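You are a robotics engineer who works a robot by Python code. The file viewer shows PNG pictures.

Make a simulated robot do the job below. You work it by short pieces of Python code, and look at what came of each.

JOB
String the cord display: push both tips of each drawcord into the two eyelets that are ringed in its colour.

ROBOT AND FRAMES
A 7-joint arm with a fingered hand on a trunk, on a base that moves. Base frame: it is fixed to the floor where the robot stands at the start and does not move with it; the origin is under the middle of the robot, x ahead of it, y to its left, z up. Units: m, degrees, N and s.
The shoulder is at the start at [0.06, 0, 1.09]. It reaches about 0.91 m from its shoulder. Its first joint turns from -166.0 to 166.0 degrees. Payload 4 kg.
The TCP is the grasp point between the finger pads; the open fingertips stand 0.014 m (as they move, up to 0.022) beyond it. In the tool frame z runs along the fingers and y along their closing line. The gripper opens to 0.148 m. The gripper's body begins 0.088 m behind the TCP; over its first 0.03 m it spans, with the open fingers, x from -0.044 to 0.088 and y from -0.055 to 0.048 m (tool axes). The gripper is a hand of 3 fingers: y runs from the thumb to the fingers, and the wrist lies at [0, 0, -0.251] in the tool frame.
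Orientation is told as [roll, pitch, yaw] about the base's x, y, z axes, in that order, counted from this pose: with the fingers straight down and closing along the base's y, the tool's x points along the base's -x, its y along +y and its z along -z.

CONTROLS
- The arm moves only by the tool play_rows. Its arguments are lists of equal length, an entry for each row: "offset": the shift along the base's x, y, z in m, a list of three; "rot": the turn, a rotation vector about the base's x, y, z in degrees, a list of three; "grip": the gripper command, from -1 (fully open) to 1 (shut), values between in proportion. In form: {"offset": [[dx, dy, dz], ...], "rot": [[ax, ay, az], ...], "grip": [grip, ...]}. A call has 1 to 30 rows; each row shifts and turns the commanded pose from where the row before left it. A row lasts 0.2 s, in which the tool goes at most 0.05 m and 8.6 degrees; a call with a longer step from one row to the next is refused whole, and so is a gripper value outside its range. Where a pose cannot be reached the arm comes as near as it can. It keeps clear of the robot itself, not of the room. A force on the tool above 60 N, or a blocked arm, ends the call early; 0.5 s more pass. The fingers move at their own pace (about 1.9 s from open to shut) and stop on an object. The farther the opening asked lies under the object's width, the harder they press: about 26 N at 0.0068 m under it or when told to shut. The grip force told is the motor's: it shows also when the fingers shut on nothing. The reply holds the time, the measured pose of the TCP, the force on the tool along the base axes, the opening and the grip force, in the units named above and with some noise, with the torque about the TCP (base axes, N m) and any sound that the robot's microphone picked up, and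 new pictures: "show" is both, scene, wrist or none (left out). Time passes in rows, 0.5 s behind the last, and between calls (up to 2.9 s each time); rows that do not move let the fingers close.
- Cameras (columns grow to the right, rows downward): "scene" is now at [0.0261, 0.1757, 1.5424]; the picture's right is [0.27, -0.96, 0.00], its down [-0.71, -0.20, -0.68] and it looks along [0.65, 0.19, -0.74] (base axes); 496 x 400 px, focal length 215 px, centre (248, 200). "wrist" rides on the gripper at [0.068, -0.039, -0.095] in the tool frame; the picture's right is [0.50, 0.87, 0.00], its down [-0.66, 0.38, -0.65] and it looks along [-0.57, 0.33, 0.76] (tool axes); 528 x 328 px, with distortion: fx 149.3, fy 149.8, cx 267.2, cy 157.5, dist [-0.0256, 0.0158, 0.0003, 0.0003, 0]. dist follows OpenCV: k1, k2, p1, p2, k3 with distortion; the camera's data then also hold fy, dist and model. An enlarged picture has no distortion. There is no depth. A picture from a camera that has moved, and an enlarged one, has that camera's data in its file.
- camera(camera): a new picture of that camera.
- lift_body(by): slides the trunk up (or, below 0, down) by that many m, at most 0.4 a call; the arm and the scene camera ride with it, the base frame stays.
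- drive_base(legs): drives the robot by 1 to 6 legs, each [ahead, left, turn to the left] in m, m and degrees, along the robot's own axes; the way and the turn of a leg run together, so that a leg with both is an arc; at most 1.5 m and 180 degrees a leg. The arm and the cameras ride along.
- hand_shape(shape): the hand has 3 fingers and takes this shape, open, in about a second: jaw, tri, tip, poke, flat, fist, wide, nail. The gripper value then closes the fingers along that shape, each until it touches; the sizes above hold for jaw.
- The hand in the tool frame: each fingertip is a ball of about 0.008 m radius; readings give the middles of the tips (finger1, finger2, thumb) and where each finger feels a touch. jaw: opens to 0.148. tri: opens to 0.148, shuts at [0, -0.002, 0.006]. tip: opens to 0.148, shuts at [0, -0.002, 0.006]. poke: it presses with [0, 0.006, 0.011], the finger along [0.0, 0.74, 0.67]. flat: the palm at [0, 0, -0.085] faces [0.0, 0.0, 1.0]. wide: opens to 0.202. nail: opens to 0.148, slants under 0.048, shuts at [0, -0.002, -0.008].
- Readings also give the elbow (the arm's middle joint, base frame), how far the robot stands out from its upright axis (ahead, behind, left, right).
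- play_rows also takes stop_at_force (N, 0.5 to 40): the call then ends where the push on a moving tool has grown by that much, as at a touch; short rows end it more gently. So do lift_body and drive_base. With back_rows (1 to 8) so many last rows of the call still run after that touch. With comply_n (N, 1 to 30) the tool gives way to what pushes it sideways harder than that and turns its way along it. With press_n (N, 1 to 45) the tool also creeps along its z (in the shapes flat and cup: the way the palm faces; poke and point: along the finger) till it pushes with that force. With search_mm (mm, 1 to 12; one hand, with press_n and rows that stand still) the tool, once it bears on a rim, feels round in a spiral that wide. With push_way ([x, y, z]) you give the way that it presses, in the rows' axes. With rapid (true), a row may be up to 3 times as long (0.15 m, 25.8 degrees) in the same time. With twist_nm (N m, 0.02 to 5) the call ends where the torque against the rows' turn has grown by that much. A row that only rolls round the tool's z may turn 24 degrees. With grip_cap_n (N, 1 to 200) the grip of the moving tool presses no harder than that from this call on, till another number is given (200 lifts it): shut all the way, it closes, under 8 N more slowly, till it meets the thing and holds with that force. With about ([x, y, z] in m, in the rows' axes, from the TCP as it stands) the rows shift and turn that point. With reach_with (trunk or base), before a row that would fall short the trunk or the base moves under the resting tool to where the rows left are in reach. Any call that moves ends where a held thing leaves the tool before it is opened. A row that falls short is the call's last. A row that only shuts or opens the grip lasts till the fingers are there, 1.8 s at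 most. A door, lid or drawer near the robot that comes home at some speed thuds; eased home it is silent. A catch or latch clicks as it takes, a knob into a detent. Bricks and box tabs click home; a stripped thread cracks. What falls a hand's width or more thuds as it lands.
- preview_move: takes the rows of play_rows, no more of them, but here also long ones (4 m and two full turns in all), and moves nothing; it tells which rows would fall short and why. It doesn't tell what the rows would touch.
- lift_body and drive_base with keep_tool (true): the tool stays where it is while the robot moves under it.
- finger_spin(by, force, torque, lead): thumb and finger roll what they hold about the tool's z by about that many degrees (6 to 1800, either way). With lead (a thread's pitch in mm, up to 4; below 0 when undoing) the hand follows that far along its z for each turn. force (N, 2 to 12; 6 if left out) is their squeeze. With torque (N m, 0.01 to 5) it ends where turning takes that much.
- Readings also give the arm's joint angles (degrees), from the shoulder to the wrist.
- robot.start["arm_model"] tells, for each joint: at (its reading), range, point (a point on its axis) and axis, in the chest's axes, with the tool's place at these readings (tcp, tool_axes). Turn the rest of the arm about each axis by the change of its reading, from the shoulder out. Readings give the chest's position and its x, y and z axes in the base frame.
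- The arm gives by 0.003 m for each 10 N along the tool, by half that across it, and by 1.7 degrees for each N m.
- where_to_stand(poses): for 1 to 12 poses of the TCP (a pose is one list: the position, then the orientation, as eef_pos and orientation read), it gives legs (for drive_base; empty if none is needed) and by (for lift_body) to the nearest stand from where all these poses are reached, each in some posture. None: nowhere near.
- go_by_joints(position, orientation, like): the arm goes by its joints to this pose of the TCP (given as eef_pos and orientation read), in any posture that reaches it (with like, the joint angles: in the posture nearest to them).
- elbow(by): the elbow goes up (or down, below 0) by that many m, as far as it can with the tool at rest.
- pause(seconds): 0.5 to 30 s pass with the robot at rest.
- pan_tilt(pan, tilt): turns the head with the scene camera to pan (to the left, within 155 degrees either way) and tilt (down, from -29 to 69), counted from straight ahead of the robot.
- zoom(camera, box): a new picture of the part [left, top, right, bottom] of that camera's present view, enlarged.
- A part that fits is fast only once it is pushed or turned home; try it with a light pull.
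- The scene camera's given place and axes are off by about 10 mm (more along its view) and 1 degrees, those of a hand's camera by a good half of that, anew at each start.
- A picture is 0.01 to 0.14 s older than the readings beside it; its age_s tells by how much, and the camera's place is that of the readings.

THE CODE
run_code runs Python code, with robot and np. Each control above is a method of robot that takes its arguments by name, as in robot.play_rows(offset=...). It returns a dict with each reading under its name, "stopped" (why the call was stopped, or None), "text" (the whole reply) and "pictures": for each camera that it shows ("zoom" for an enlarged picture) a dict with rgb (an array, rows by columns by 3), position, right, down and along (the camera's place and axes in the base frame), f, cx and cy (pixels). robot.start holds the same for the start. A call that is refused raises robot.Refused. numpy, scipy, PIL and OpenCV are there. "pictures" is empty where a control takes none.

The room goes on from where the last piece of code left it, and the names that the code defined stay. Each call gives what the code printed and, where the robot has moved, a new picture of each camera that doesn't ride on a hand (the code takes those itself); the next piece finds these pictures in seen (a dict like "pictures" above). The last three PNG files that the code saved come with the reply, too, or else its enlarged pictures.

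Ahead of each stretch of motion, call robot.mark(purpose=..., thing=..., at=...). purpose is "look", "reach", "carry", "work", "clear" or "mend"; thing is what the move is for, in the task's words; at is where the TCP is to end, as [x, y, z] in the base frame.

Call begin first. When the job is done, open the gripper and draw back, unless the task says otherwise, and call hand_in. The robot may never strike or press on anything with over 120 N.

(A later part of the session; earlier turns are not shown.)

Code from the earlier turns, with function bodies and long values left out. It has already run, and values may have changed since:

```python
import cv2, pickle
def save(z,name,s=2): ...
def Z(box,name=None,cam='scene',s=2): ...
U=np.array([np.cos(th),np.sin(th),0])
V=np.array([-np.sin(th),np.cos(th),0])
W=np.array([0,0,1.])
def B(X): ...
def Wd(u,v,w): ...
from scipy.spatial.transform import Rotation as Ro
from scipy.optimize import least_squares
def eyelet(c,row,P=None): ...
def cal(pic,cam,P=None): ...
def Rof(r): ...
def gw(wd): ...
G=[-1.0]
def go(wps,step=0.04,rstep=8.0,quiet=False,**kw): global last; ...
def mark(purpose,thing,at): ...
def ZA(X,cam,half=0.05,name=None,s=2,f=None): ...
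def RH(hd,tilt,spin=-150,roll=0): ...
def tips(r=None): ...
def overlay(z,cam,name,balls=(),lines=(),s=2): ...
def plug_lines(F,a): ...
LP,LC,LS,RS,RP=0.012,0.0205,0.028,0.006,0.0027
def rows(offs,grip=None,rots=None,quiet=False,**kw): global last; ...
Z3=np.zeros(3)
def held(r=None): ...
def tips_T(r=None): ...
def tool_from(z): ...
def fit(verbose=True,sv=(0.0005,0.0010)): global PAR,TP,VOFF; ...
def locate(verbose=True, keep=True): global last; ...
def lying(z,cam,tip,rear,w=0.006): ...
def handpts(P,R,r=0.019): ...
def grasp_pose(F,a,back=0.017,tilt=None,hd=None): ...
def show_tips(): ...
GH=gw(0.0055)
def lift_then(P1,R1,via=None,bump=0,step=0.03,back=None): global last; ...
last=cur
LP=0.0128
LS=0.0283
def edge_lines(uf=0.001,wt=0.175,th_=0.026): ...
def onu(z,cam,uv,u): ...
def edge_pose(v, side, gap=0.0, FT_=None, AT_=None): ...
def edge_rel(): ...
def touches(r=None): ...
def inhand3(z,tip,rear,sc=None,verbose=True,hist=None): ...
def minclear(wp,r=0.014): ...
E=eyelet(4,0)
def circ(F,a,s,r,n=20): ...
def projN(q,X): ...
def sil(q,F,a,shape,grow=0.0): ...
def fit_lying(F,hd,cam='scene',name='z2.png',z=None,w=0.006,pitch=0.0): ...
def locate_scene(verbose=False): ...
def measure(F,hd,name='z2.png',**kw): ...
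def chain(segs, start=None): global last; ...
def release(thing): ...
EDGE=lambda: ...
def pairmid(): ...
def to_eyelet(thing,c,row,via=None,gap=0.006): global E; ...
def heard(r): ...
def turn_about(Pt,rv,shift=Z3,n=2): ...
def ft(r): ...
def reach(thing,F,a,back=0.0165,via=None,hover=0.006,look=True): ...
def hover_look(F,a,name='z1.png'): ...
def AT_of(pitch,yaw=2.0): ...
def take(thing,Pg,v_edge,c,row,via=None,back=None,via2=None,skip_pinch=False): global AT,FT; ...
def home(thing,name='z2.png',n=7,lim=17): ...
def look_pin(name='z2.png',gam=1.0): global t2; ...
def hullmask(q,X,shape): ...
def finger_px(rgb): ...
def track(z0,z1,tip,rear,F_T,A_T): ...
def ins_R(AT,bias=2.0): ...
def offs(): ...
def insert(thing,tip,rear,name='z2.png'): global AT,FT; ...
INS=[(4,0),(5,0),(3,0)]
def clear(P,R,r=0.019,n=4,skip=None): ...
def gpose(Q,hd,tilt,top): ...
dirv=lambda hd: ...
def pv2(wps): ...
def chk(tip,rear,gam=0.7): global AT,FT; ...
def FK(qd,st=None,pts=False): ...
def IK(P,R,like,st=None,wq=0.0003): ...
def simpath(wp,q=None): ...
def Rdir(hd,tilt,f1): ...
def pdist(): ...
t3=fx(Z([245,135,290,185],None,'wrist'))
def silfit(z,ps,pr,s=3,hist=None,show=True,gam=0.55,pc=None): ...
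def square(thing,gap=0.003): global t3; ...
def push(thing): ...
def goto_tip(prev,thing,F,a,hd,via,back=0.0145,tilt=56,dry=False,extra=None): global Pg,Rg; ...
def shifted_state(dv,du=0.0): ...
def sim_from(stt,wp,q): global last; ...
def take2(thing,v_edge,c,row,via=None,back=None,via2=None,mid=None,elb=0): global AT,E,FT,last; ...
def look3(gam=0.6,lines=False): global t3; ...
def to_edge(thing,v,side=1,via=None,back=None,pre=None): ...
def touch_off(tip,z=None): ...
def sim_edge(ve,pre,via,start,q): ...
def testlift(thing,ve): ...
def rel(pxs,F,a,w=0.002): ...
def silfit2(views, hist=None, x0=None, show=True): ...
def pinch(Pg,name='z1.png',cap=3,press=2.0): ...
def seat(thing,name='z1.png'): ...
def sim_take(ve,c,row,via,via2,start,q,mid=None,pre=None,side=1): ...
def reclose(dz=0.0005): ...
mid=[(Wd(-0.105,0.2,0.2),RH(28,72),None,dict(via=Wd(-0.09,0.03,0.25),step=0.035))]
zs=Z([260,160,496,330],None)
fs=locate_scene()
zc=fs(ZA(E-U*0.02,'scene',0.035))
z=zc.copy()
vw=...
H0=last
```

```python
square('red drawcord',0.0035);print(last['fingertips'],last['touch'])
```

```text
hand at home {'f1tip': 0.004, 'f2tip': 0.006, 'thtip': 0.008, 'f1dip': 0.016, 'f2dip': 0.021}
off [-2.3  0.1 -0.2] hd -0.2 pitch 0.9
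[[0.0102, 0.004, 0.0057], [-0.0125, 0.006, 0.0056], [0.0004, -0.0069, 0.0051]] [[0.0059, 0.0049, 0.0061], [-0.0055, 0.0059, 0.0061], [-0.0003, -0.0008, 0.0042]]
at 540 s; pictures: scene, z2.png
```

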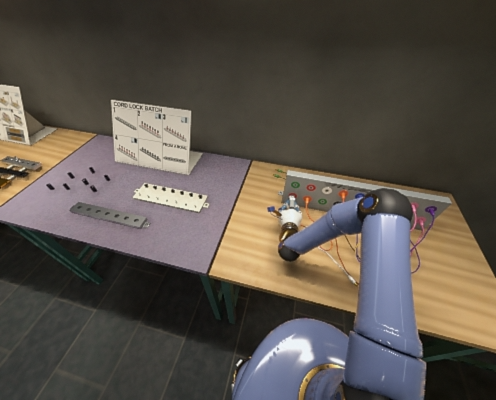

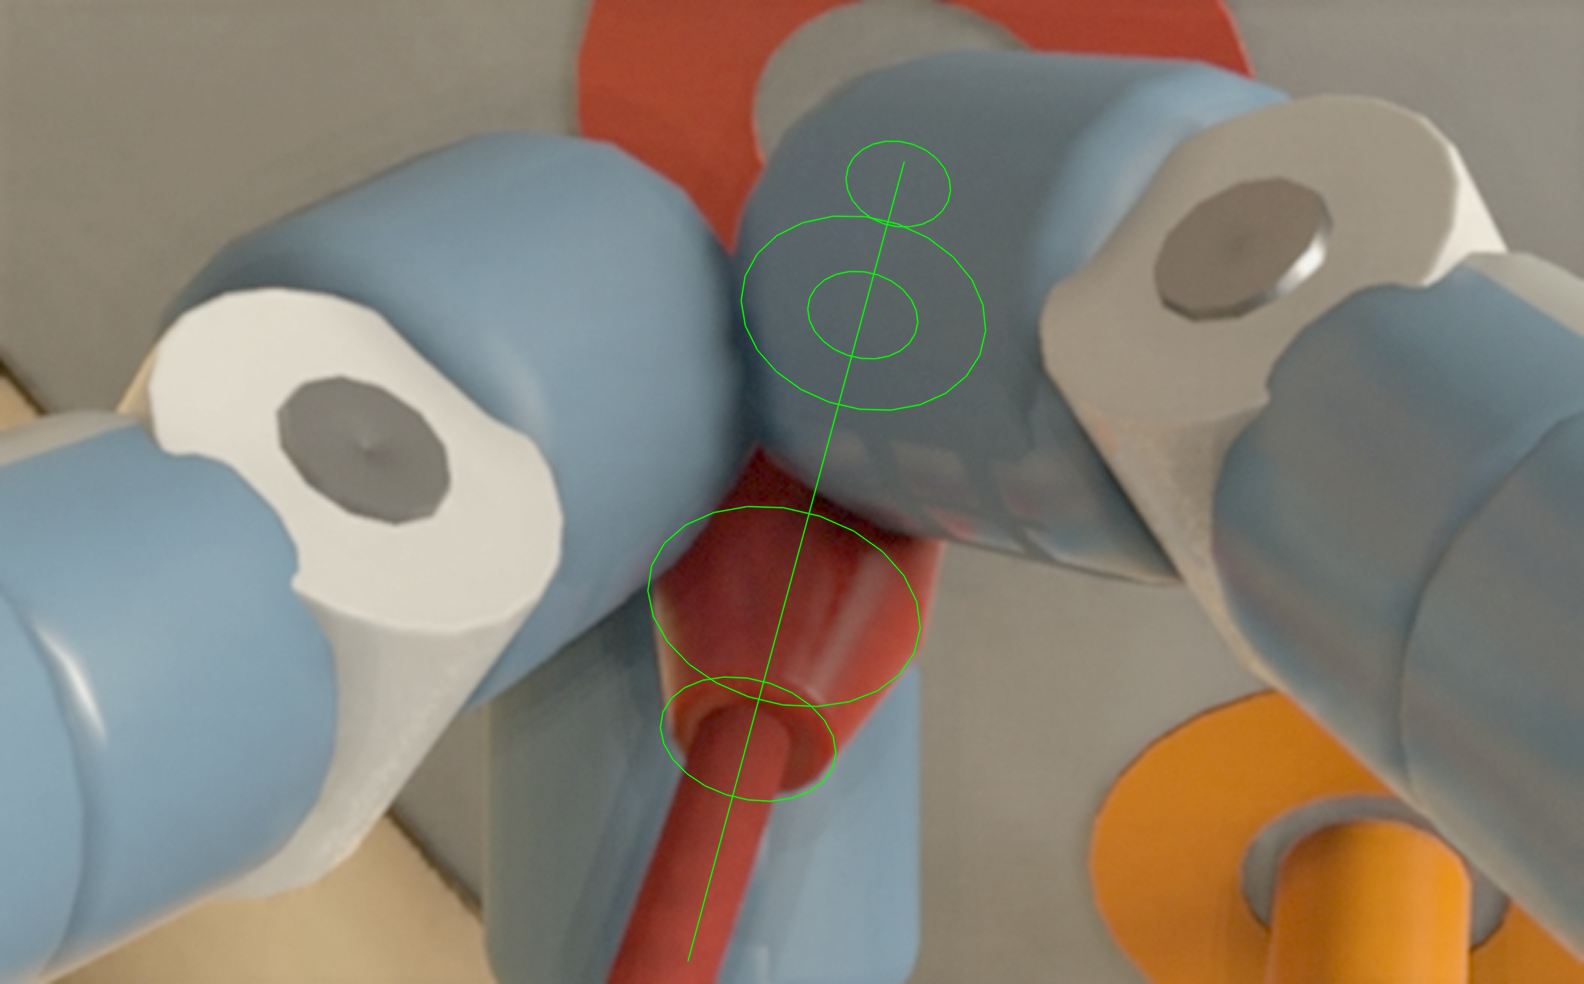

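```python
vw=(t3,'wrist',3,[(655,590),(659,640),(667,688),(674,735),(943,545),(934,598),(922,650),(888,697),(853,737),(823,775)],[(676,715),(708,686),(758,678),(808,699),(836,738),(826,769),(793,792)],[(874,553)],0.00015)
FT,AT=silfit2([vw],hist=[H0,last],show=False);print(offs())
print(push('red drawcord'))
```

```text
FT [0.0011 0.0084 0.0196] pitch,yaw [80.  -4.9] sd [0.39 0.26 0.3  0.74 0.92 0.33] tips back [-0.0133, -0.0156, -0.0167] res [-0.3 -0.7  0.1  0.5 -0.1 -1.  -1.1 -0.6  0.7  1.   1.2  1.4 -0.3 -0.3
  0.   1.5  0.5  1.7 -1.6 -0.2  1.7 -0.2  0.1  1.6  1.6  0.8 -1.   1.1]
off [-2.3 -0.2  0. ] hd -0.7 pitch 0.6
stage1 (array([-2.3,  0.6,  0.3]), array([-0.03,  0.02, -0.01])) False off [ 6.6 -0.6  0.5] hd -0.6 pitch 0.5
home (array([-1.7,  1.2, -0.9]), array([-0.03,  0.02,  0.02])) [] True gf 12.7
virtual depth 0.0132
False
at 544 s; pictures: scene, z2.png
```

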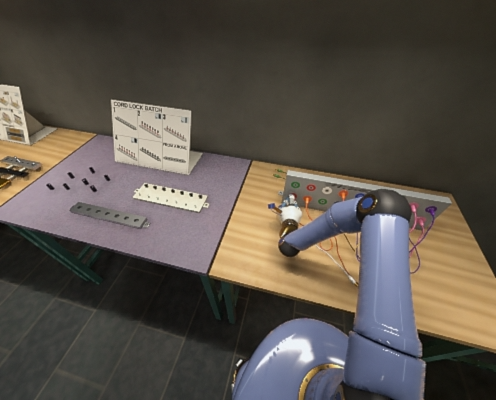

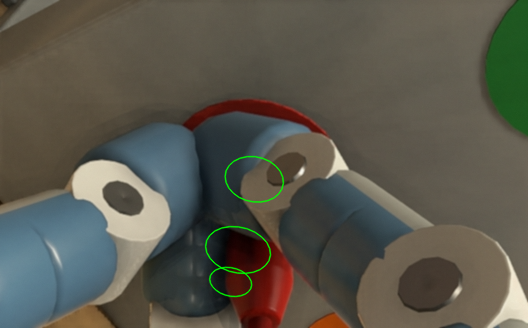

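```python
import inspect
print(last['text'])
print(B(last['eef_pos']), B(E))
z1=ZA(E,'scene',0.05,'z1.png')
z2=Z([200,100,360,215],'z2.png','wrist')
z3=Z([0,0,528,328],'z3.png','wrist')
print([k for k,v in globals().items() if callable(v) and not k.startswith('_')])
```

```text
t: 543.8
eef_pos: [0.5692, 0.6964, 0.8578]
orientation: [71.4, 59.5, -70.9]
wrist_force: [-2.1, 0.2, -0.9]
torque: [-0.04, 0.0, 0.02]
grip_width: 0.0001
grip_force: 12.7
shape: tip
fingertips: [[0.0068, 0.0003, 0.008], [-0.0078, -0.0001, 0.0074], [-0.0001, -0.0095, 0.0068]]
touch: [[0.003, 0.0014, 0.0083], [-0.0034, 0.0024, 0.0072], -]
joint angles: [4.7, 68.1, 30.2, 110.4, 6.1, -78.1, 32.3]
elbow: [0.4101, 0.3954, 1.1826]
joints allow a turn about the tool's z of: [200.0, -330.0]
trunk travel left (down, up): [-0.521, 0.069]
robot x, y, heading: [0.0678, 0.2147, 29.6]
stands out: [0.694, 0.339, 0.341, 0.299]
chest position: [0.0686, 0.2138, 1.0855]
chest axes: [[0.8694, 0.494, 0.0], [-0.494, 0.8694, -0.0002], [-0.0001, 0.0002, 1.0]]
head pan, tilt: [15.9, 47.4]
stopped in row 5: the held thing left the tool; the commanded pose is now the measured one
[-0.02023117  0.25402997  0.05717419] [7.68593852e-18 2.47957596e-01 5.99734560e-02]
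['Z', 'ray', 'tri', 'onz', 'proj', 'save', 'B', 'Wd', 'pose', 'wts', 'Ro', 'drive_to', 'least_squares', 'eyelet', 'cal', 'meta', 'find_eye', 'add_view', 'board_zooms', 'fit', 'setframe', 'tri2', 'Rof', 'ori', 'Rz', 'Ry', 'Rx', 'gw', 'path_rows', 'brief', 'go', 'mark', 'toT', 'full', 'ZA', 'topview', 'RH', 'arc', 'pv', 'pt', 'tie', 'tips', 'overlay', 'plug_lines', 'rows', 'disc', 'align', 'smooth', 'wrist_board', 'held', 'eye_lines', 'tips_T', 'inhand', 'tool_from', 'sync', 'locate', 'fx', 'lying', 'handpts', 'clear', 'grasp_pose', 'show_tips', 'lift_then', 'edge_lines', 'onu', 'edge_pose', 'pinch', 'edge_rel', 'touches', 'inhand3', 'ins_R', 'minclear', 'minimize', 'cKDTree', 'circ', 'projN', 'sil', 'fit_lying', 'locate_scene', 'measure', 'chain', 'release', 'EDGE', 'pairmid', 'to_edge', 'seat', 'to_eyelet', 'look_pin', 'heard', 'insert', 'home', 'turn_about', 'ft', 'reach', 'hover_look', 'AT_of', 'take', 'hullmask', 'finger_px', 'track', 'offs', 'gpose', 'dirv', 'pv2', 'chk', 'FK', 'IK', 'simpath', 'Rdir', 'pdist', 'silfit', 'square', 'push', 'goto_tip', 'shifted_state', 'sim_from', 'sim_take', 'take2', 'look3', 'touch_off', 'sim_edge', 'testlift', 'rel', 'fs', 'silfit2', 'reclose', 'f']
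at 544 s; pictures: z1.png, z2.png, z3.png
```

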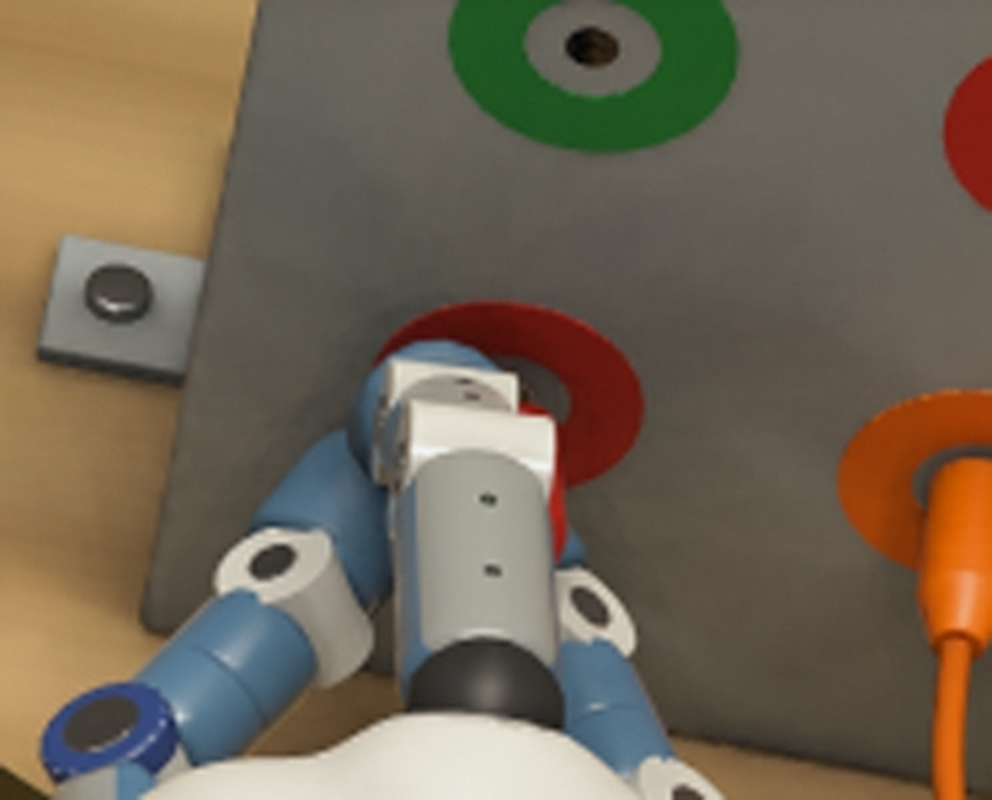

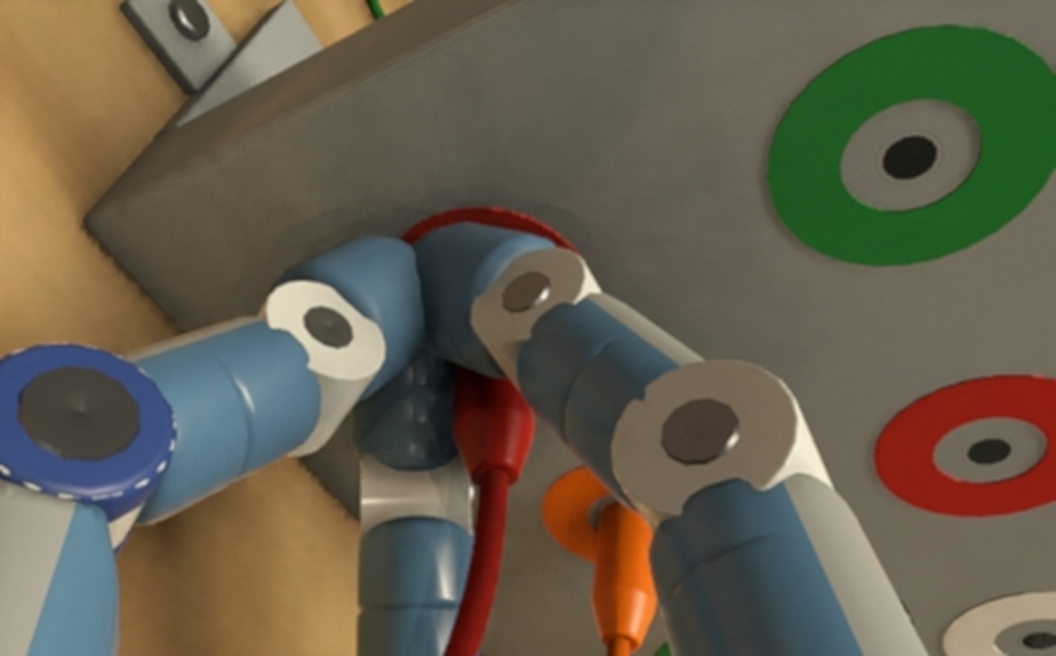

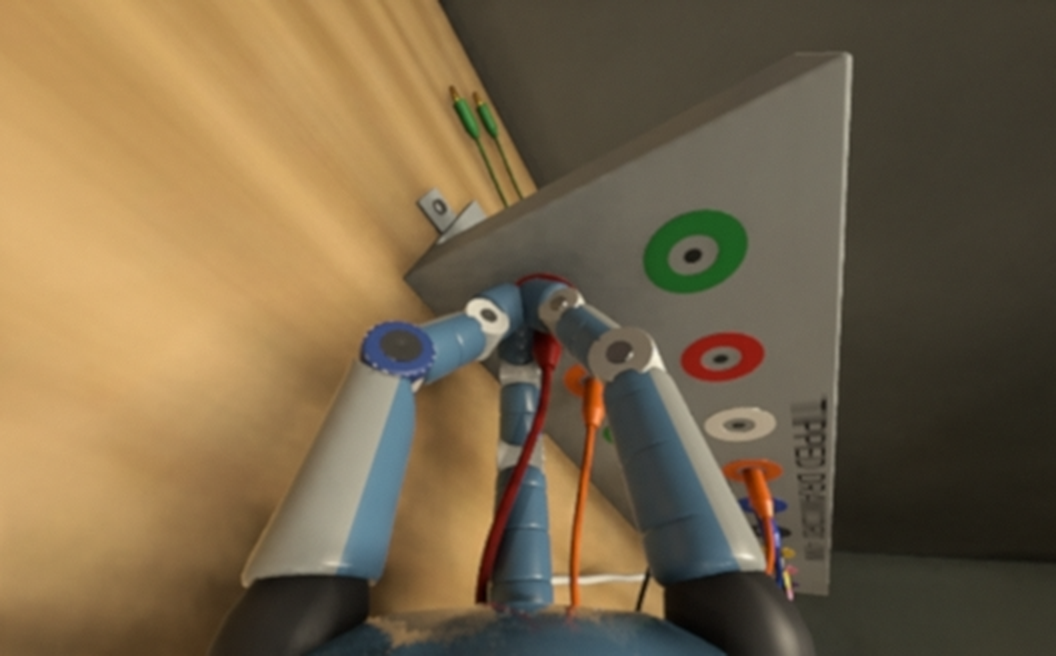

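```python
import dis
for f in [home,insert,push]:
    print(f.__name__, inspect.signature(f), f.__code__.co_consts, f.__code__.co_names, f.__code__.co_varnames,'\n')
dis.dis(home)
print(FT,AT,LP,G,GH)
```

```text
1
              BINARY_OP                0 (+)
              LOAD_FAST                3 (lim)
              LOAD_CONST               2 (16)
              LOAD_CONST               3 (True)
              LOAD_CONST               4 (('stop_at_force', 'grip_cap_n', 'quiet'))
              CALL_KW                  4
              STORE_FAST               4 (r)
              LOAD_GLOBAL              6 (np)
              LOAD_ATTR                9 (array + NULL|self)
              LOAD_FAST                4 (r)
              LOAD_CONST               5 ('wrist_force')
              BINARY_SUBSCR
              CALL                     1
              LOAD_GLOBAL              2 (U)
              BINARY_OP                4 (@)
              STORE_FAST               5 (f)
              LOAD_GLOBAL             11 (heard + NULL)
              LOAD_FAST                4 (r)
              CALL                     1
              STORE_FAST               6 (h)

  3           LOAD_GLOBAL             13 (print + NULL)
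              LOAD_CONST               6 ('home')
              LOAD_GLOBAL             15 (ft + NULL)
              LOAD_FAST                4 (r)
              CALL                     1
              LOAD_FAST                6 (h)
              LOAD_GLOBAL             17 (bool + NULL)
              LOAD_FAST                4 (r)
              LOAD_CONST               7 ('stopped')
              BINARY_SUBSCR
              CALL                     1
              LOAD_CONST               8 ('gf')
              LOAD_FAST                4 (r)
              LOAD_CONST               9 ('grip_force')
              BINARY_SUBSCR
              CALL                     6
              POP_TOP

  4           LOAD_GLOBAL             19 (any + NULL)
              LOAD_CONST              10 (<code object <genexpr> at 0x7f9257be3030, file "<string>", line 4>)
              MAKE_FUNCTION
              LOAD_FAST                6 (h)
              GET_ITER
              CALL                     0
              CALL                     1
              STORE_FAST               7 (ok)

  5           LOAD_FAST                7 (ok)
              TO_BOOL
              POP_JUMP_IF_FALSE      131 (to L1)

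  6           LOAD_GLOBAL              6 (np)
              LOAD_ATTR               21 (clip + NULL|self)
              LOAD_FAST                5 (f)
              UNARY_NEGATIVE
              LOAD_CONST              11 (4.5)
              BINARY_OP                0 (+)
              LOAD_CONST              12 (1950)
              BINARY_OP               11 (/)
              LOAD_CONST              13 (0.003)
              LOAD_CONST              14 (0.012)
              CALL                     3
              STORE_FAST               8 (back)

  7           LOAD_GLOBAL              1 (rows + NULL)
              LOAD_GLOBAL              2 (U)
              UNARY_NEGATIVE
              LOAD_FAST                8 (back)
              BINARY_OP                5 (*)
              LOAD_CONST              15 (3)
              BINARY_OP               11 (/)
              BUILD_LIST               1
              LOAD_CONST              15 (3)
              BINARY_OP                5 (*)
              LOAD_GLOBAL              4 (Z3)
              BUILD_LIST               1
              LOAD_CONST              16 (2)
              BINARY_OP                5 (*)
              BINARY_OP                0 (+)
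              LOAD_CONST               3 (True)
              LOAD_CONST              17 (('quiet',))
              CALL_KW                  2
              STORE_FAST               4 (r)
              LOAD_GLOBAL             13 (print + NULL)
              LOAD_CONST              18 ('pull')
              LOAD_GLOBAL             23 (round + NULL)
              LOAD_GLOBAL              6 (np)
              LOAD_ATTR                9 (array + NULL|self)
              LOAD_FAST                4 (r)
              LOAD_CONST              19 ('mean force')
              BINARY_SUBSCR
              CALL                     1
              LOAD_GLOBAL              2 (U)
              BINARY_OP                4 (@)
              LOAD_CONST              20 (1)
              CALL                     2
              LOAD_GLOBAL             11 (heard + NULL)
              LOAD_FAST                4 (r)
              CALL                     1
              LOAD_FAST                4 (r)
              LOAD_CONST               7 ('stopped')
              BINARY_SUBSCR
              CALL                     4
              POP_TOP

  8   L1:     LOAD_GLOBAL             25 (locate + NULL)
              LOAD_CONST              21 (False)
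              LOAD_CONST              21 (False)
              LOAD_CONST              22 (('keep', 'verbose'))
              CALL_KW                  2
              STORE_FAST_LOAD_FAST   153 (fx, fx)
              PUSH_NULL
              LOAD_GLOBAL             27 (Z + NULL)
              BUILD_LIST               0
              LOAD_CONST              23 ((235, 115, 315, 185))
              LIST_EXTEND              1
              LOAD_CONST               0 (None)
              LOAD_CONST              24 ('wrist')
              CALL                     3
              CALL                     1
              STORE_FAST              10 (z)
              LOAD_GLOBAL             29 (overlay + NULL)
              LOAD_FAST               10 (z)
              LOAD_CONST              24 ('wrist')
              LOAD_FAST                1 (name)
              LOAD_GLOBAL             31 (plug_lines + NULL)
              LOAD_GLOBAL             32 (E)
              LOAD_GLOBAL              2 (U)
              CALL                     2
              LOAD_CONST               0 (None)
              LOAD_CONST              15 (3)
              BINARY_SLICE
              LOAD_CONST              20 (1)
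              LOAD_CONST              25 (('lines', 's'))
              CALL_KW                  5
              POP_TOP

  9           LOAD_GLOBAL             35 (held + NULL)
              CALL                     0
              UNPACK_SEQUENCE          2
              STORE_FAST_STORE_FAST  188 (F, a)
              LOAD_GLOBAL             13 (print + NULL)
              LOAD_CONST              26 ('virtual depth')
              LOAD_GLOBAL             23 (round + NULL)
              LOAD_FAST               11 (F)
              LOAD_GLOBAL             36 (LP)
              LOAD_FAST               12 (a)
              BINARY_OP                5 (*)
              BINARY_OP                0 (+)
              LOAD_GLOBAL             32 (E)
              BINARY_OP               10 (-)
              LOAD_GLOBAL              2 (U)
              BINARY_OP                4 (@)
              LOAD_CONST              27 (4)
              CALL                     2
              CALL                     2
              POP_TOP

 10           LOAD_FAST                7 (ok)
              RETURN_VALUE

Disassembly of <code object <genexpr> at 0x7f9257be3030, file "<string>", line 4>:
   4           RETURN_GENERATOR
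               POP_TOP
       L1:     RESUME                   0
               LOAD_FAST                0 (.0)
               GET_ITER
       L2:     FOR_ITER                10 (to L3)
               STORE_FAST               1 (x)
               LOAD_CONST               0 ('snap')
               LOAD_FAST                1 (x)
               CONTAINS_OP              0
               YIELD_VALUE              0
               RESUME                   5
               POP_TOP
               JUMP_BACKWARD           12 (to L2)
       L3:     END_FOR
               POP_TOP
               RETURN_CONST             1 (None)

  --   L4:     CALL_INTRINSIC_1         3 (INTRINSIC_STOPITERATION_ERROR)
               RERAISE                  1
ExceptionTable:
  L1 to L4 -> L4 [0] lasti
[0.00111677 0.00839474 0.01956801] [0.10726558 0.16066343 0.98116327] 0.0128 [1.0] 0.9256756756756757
at 544 s; pictures: none, as the robot has not moved
```

```python
fx=locate(keep=False,verbose=True);zw=fx(Z([245,145,310,215],None,'wrist'))
q=cal(zw,'wrist')
L=[]
for d in (0.0128,0.0066):
    L+= [plug_lines(E-U*(LP-d),U)[i] for i in (2,)]
L+=plug_lines(eyelet(1,0),U)[1:3]
zz=zw.copy();zz['rgb']=(255*(zw['rgb']/255.)**0.7).astype(np.uint8)
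overlay(zz,'wrist','z2.png',lines=L,s=2)
print([ (B(t)*1000).round(1) for t in tips()], (B(E)*1000).round(1))
Rt=Rof(last);print(np.round([[Rt[:,i]@d for d in (U,V,W)] for i in range(3)],3))
print(B(q['position']))
zs=ZA(E-U*0.015,'scene',0.03,None)
overlay(zs,'scene','z1.png',lines=plug_lines(E-U*(LP-0.0066),U),balls=[(t,0.008) for t in tips()])
```

```text
locate [(0, 1), (1, 1)] shift [-0.8 -1.4 -0.6] [ 0.01 -0.   -0.  ] rms 0.14
[array([-11.2, 258.4,  61.6]), array([-13.4, 251.4,  48.9]), array([-14.5, 263.3,  51.2])] [  0. 248.  60.]
[[ 0.104  0.497  0.862]
 [ 0.147 -0.865  0.481]
 [ 0.984  0.077 -0.163]]
[-0.10953583  0.31946374  0.11679154]
at 544 s; pictures: z2.png, z1.png
```

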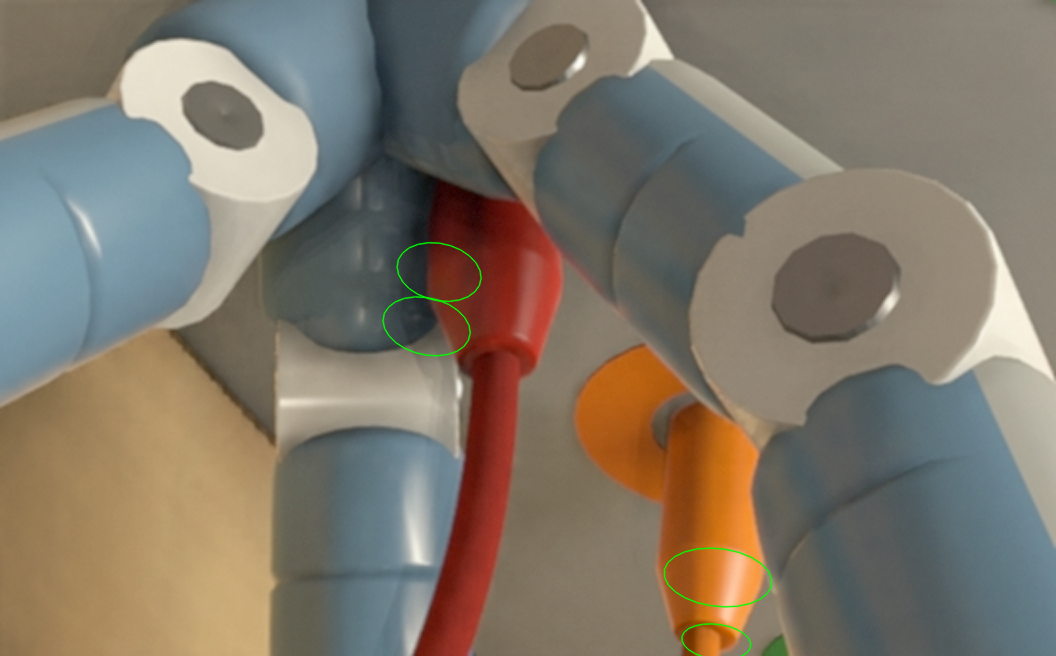

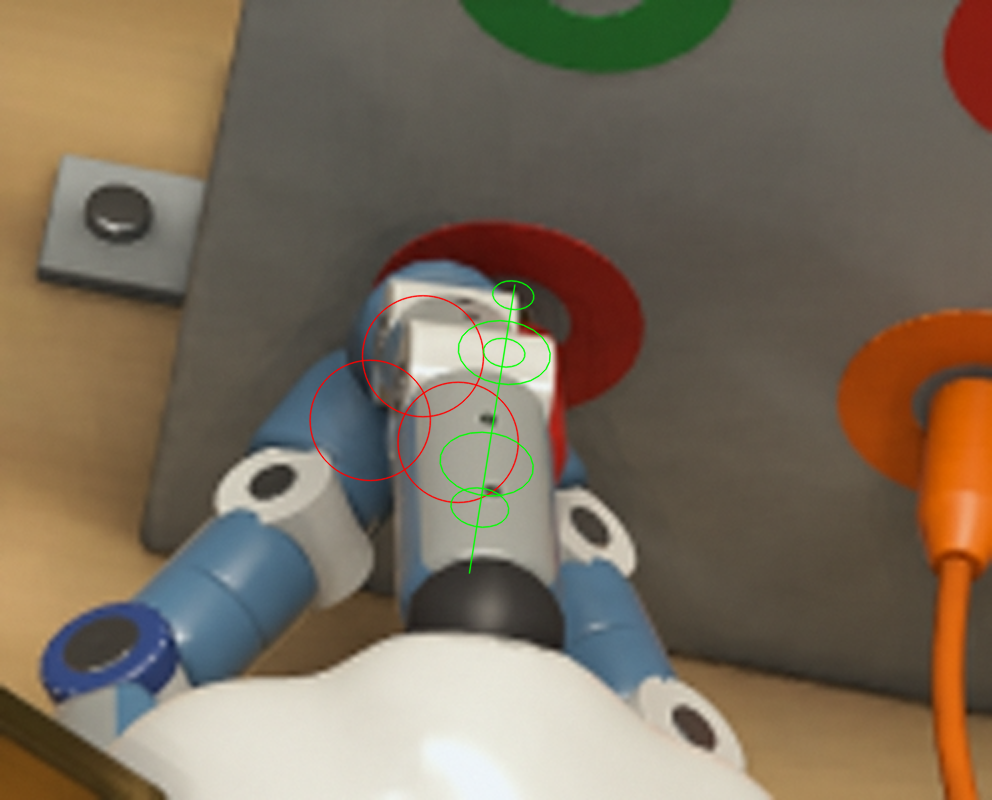

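```python
P0=np.array(last['eef_pos']);d=lambda u,v,w:(U*u+V*v+W*w)/1000
mark('mend','red drawcord tip',P0+d(-7.2,-8.8,5.0))
offs_=[d(0,-0.5,0.5),d(0,-1.3,0.8),d(-1,-1.5,0.8),d(-3,-2.7,1.5),d(-3.2,-2.8,1.4),Z3,Z3]
r=rows(offs_,[gw(0.019)]*5+[1.0,1.0],grip_cap_n=8)
print(r['grip_width'],r['grip_force'],tips_T(),touches(),ft(r))
fx=locate(keep=False,verbose=True);zw=fx(Z([235,130,315,200],None,'wrist'))
zz=zw.copy();zz['rgb']=(255*(zw['rgb']/255.)**0.7).astype(np.uint8)
overlay(zz,'wrist','z2.png',lines=[plug_lines(E-U*(LP-dd),U)[2] for dd in (0.0128,0.0066)],s=2)
print([(B(t)*1000).round(1) for t in tips()])
zs=ZA(E-U*0.015,'scene',0.03,'z1.png')
```

```text
t 547.6 B [-0.0281  0.246   0.0635] ori [ 71.3  59.5 -71. ] F [0.0, 0.5, 0.1] T [0.01, 0.0, 0.01] w 0.0074 gf 5.8 stop None
    mean force: [-0.05, -0.4, 0.14]
    fingertips: [[0.0059, 0.0026, 0.0059], [-0.0122, 0.0085, 0.0054], [0.0002, -0.0136, 0.0061]]
    touch: [[0.0015, -0.0002, 0.0074], [-0.0091, 0.0017, 0.0062], [-0.0026, -0.0084, 0.0057]]
    joint angles: [5.7, 67.0, 30.0, 112.8, 5.6, -79.1, 32.9]
    joints allow a turn about the tool's z of: [200.0, -330.0]
0.0074 5.8 [[ 0.0059  0.0026  0.0059]
 [-0.0122  0.0085  0.0054]
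 [ 0.0002 -0.0136  0.0061]] [array([ 0.0015, -0.0002,  0.0074]), array([-0.0091,  0.0017,  0.0062]), array([-0.0026, -0.0084,  0.0057])] (array([-0.2, -0.3,  0.1]), array([ 0.01, -0.01,  0.01]))
locate [(0, 1), (1, 1)] shift [-0.  -0.8  1.2] [-0.03 -0.03  0.01] rms 0.18
[array([-21.2, 246.7,  67.3]), array([-22.7, 232.5,  54.6]), array([-24. , 257.9,  54.6])]
at 548 s; pictures: scene, z2.png, z1.png
```

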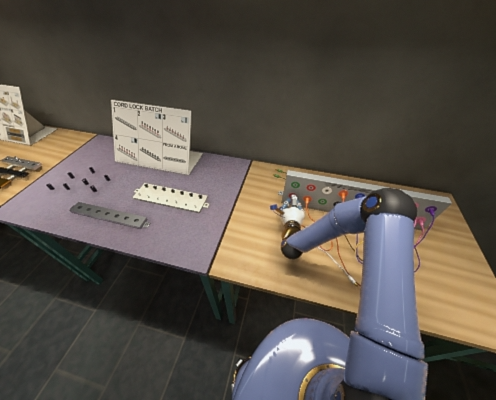

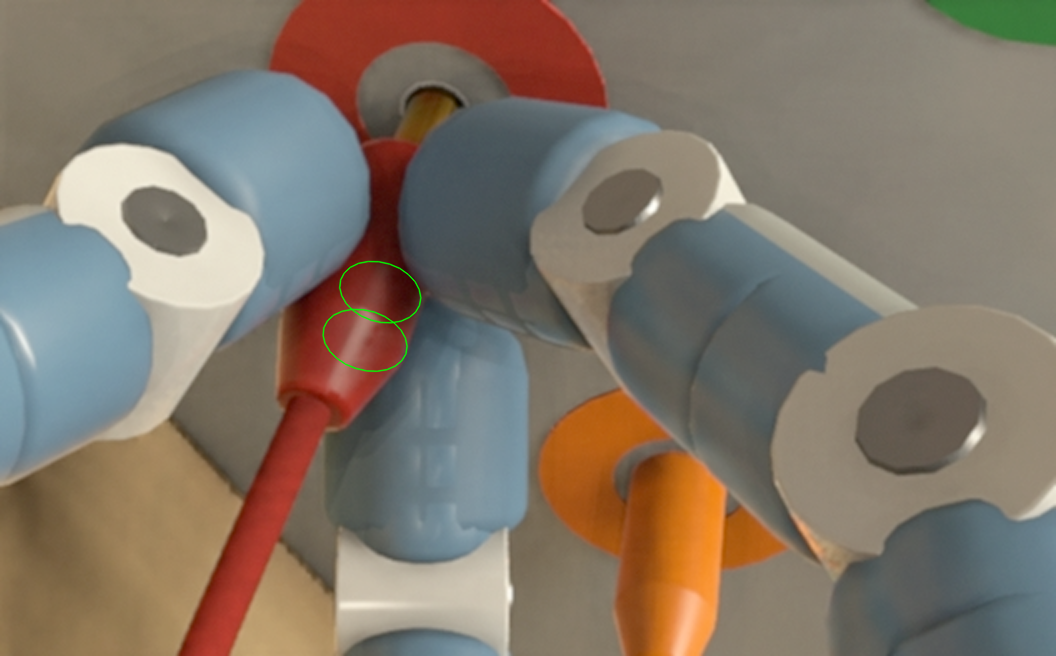

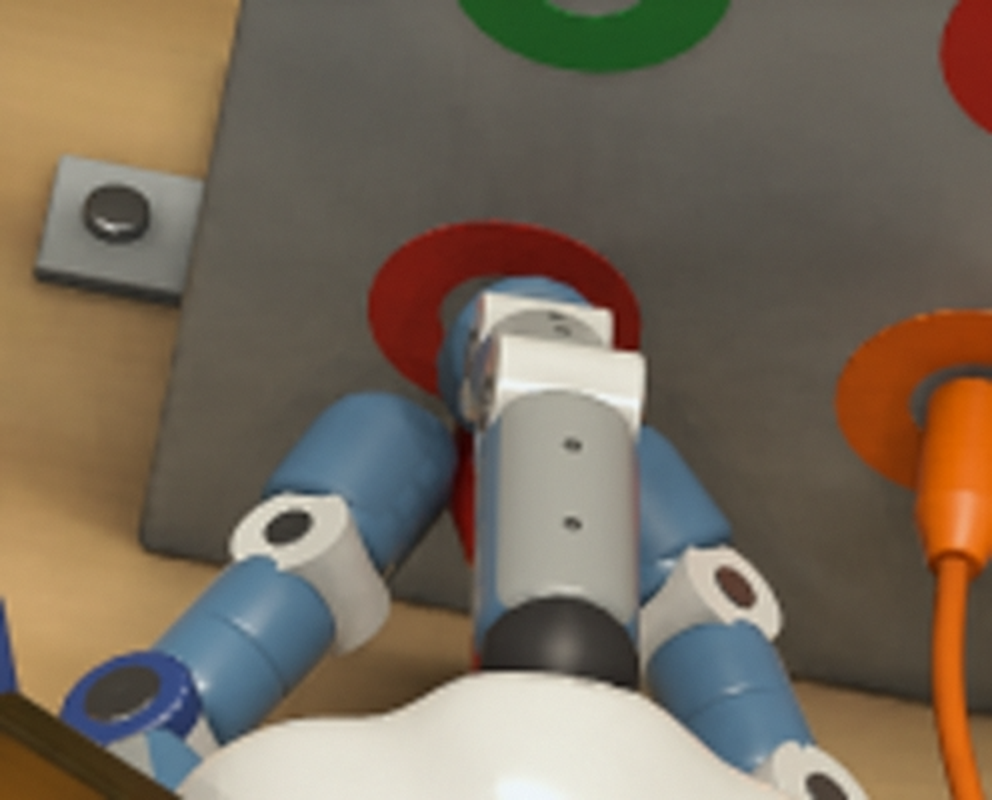

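```python
qq=cal(zw,'wrist');Pt,Rt=tool_from(zw)
sil_=[(281,325),(280,365),(392,372),(360,412),(385,140),(368,143),(410,143)]
rear_=[(279,397),(298,389),(335,398),(352,413),(340,429)]
pin_=[(397,135),(412,105),(445,124),(460,103)]
pd=lambda poly,p:cv2.pointPolygonTest(poly,(float(p[0]),float(p[1])),True)
def geo(x):
    a=U+V*x[3]*50+W*x[4]*50;a/=np.linalg.norm(a);return E+U*x[0]+V*x[1]+W*x[2],a
TC=[Pt+Rt@t for t in touches()];TT=[Pt+Rt@t for t in tips_T()]
def res(x):
    F,a=geo(x);c0,c1,c2=circ(F,a,0,0.0059,60),circ(F,a,-LC,0.0059,60),circ(F,a,-LS,0.0035,60);h=cv2.convexHull(projN(qq,np.vstack([c0,c1,c2])).astype(np.float32))
    hp=cv2.convexHull(projN(qq,np.vstack([circ(F,a,-0.003,RP,60),circ(F,a,LP,RP,60)])).astype(np.float32))
    k=qq['f']/((F-qq['position'])@qq['along'])*0.0002
    out=[pd(h,np.array(p)/2)/k for p in sil_]+[pd(projN(qq,c2).astype(np.float32),np.array(p)/2)/k for p in rear_]+[pd(hp,np.array(p)/2)/k for p in pin_]
    dist=lambda X:np.linalg.norm(np.cross(X-F,a))
    out+=[(dist(t)-0.0125)/0.0007 for t in TT]+[dist(E+U*0.002)/0.0005]
    return out
jac=lambda x:np.array([(np.array(res(x+d))-np.array(res(x-d)))/(2*d.sum()) for d in np.eye(5)*5e-5]).T
s=least_squares(res,[-0.009,-0.001,-0.002,0.002,0.004],jac=jac,x_scale=0.001);Fr,ar=geo(s.x)
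print(np.round(s.x*1000,1),np.round(s.fun,1));FT=Rt.T@(Fr-Pt);AT=Rt.T@ar;print(FT,AT,offs())
overlay(zz,'wrist','z2.png',lines=plug_lines(Fr,ar));print([round(float((t-Fr)@ar),4) for t in TT])
```

```text
[-8.7 -1.4 -2.9  2.1  3.4] [-0.1  0.4  1.2  0.8  0.8  0.7  0.6  0.6  1.1 -0.  -0.7  1.3  1.5  2.9
  4.1  0.7 -0.4  0.   0.4  2.2]
[-0.0016586  -0.00043305  0.01988559] [0.29692147 0.13399338 0.94545408] off [ 3.9 -0.  -0.8] hd 6.0 pitch 9.6
[-0.0106, -0.0156, -0.0142]
at 548 s; pictures: z2.png
```

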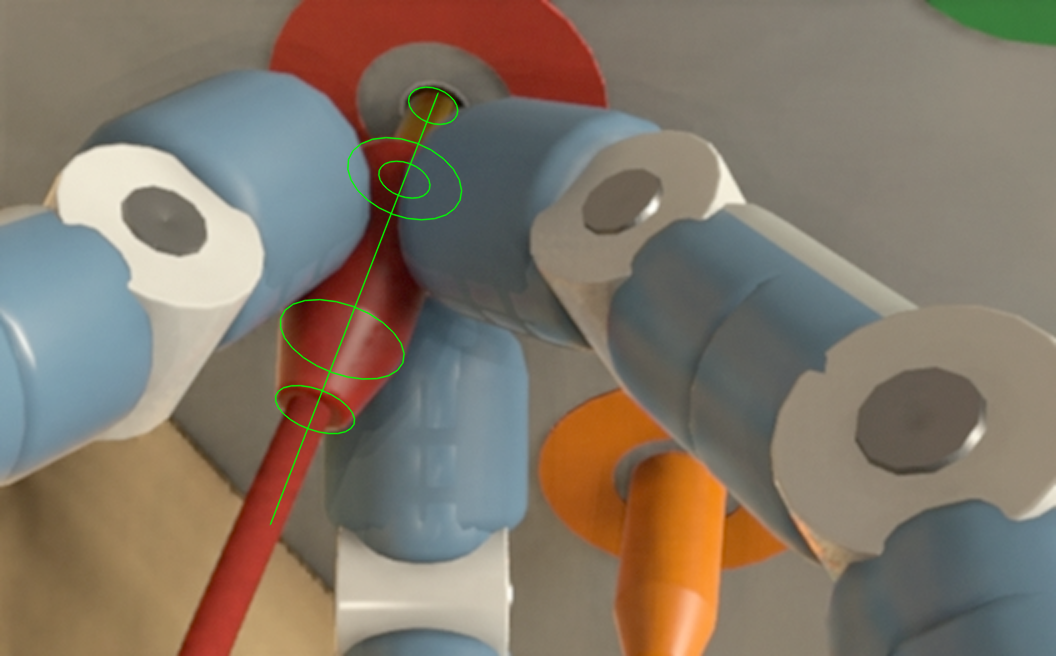

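```python
Ri=ins_R(AT);Pi=E+U*0.004-W*0.0003-Ri@(FT+LP*AT);print(clear(E-Ri@FT,Ri,0.013,n=4),np.degrees(Ro.from_matrix(Ri@Rof(last).T).magnitude()))
mark('mend','red drawcord tip',Pi+U*0.004)
r=go([(Pi,Ri,None)],rstep=4.5,quiet=True);print(ft(r))
r=rows([U*0.0012]*3+[Z3],stop_at_force=4,quiet=True);print(ft(r),r['stopped'],tips_T())
fx=locate(keep=False,verbose=True);zw=fx(Z([235,130,315,200],None,'wrist'));print(offs())
zz=zw.copy();zz['rgb']=(255*(zw['rgb']/255.)**0.7).astype(np.uint8)
overlay(zz,'wrist','z2.png',lines=plug_lines(*held()),s=2)
print([(B(t)*1000).round(1) for t in tips()])
```

```text
{'f1tip': 0.0, 'thtip': 0.005, 'f2tip': 0.006, 'f1dip': 0.01} 9.082246609658702
(array([-0. , -0.7, -0.8]), array([0.  , 0.  , 0.02]))
(array([-3.8, -0.2, -0.9]), array([ 0.  ,  0.04, -0.01])) None [[ 0.005   0.0029  0.0041]
 [-0.0112  0.0073  0.0058]
 [-0.0002 -0.0131  0.006 ]]
locate [(0, 1), (1, 1)] shift [ 0.1 -1.1  0.1] [0.04 0.02 0.03] rms 0.2
off [ 7.  -0.5  0.4] hd 0.2 pitch 3.0
[array([-19. , 248.3,  71.2]), array([-20.9, 236.4,  59.4]), array([-20.2, 259.5,  58.6])]
at 550 s; pictures: scene, z2.png
```

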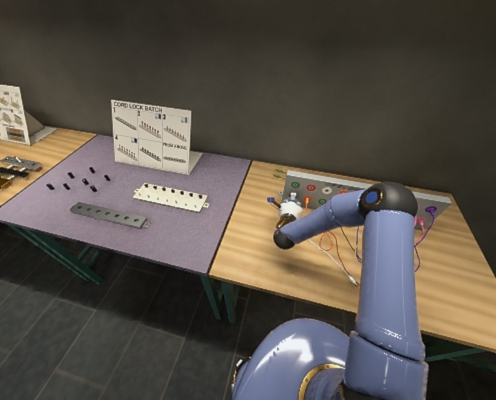

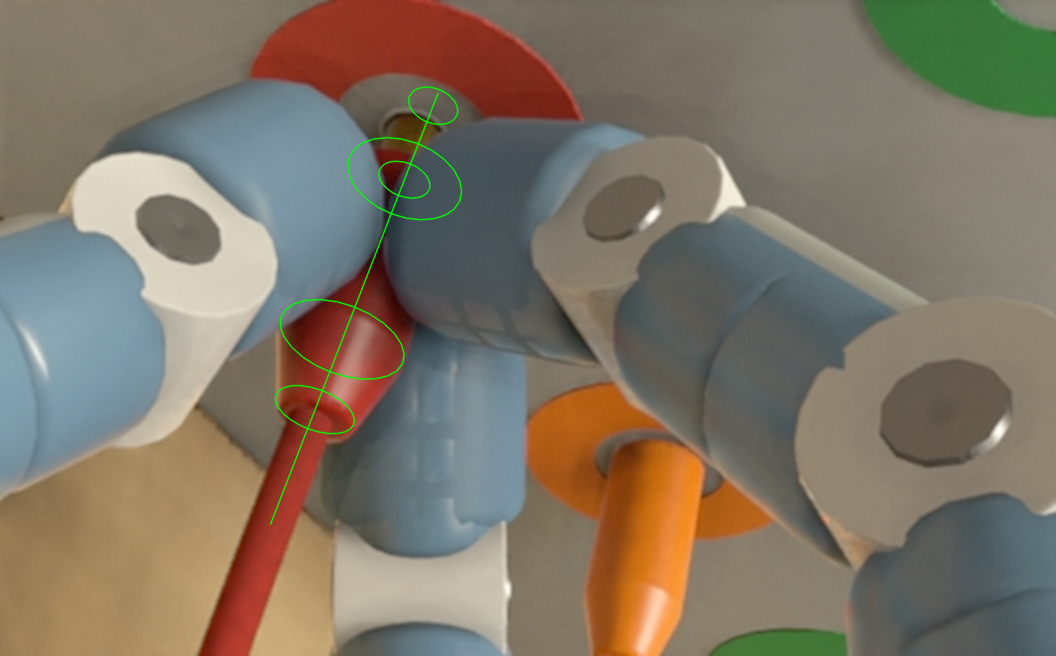

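```python
P0=np.array(last['eef_pos'])
mark('mend','red drawcord tip',P0+d(-1,0,-8.7))
r=rows([d(-0.5,0,-1.2),d(-0.5,-0.2,-3.7),d(0,-0.2,-3.8),Z3,Z3,Z3],[gw(0.018)]*4+[1.0,1.0],grip_cap_n=8)
fx=locate(keep=False,verbose=True);zw=fx(Z([235,130,315,200],None,'wrist'))
zz=zw.copy();zz['rgb']=(255*(zw['rgb']/255.)**0.7).astype(np.uint8)
overlay(zz,'wrist','z2.png',lines=[plug_lines(E-U*(LP-dd),U)[2] for dd in (0.0128,0.0066)],s=2)
print([(B(t)*1000).round(1) for t in tips()])
```

```text
t 551.8 B [-0.025   0.248   0.0595] ori [ 60.8  56.2 -86. ] F [0.1, -0.4, 0.4] T [0.01, -0.04, 0.0] w 0.0109 gf 5.3 stop None
    mean force: [-0.51, -0.7, 0.94]
    fingertips: [[0.012, 0.0058, 0.005], [-0.0106, 0.006, 0.0047], [0.0008, -0.0119, 0.0049]]
    touch: [[0.0075, 0.0035, 0.0067], [-0.0054, 0.0025, 0.0047], [0.0001, -0.006, 0.0041]]
    joint angles: [3.8, 64.9, 33.3, 110.9, 19.0, -74.5, 27.7]
    joints allow a turn about the tool's z of: [210.0, -350.0]
locate [(0, 1), (1, 1)] shift [ 0.3 -0.3 -0.4] [-0.03 -0.    0.02] rms 0.15
[array([-16. , 249.2,  69.6]), array([-21.9, 237.8,  51. ]), array([-20.8, 259. ,  51.7])]
at 552 s; pictures: scene, z2.png
```

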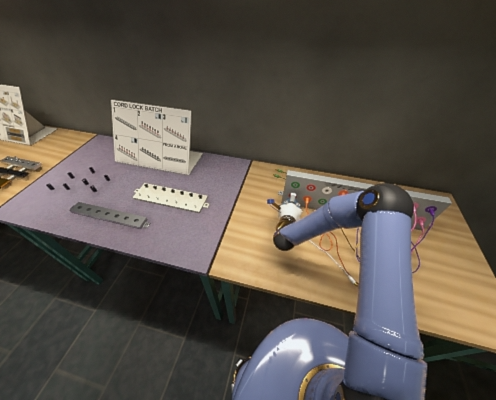

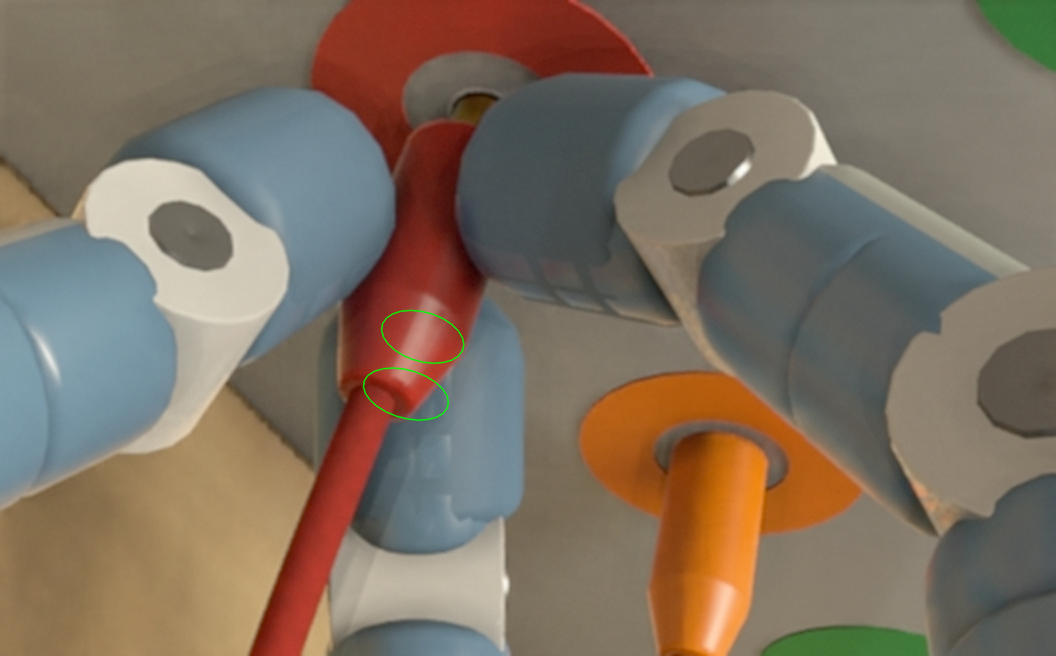

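```python
P0=np.array(last['eef_pos'])
mark('mend','red drawcord tip',P0+d(7,-0.5,2.4))
r=rows([d(0.3,-0.3,1.3),d(0.3,-0.2,1.2)],quiet=True);print(ft(r))
Rt=Rof(last);FT=Rt.T@(E-U*(LP-0.0063)-np.array(last['eef_pos']));AT=Rt.T@U
ok=home('red drawcord tip',n=6,lim=16);print(ok,tips_T(),[(B(t)*1000).round(1) for t in tips()])
```

```text
(array([-2.4, -0.7, -0.4]), array([0.01, 0.03, 0.02]))
home (array([-11. ,   1.1,  -0.1]), array([0.  , 0.  , 0.06])) ['heard: snap'] False gf 15.9
pull 4.1 [] None
virtual depth 0.0139
True [[ 0.0109  0.0051  0.0039]
 [-0.0096  0.0047  0.0037]
 [-0.0001 -0.0107  0.0049]] [array([-10.4, 248.6,  71.2]), array([-15.8, 238.7,  54. ]), array([-13.9, 256.8,  54.1])]
at 555 s; pictures: scene, z2.png
```

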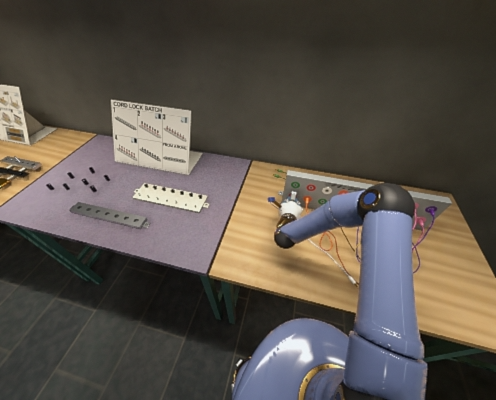

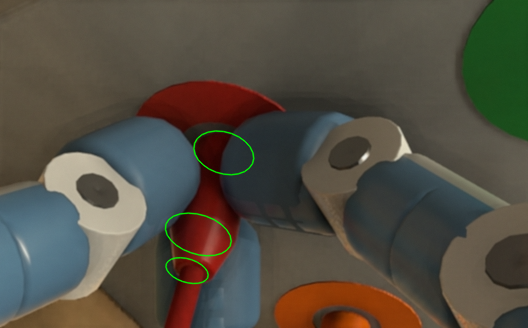

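```python
INS.append((0,0));print(INS)
zs=Z([270,190,440,327],None);save(zs,'z3.png',2)
```

```text
[(4, 0), (5, 0), (3, 0), (5, 1), (6, 0), (4, 1), (6, 1), (8, 0), (7, 0), (8, 1), (7, 1), (3, 1), (1, 0), (0, 0)]
at 555 s; pictures: z3.png
```

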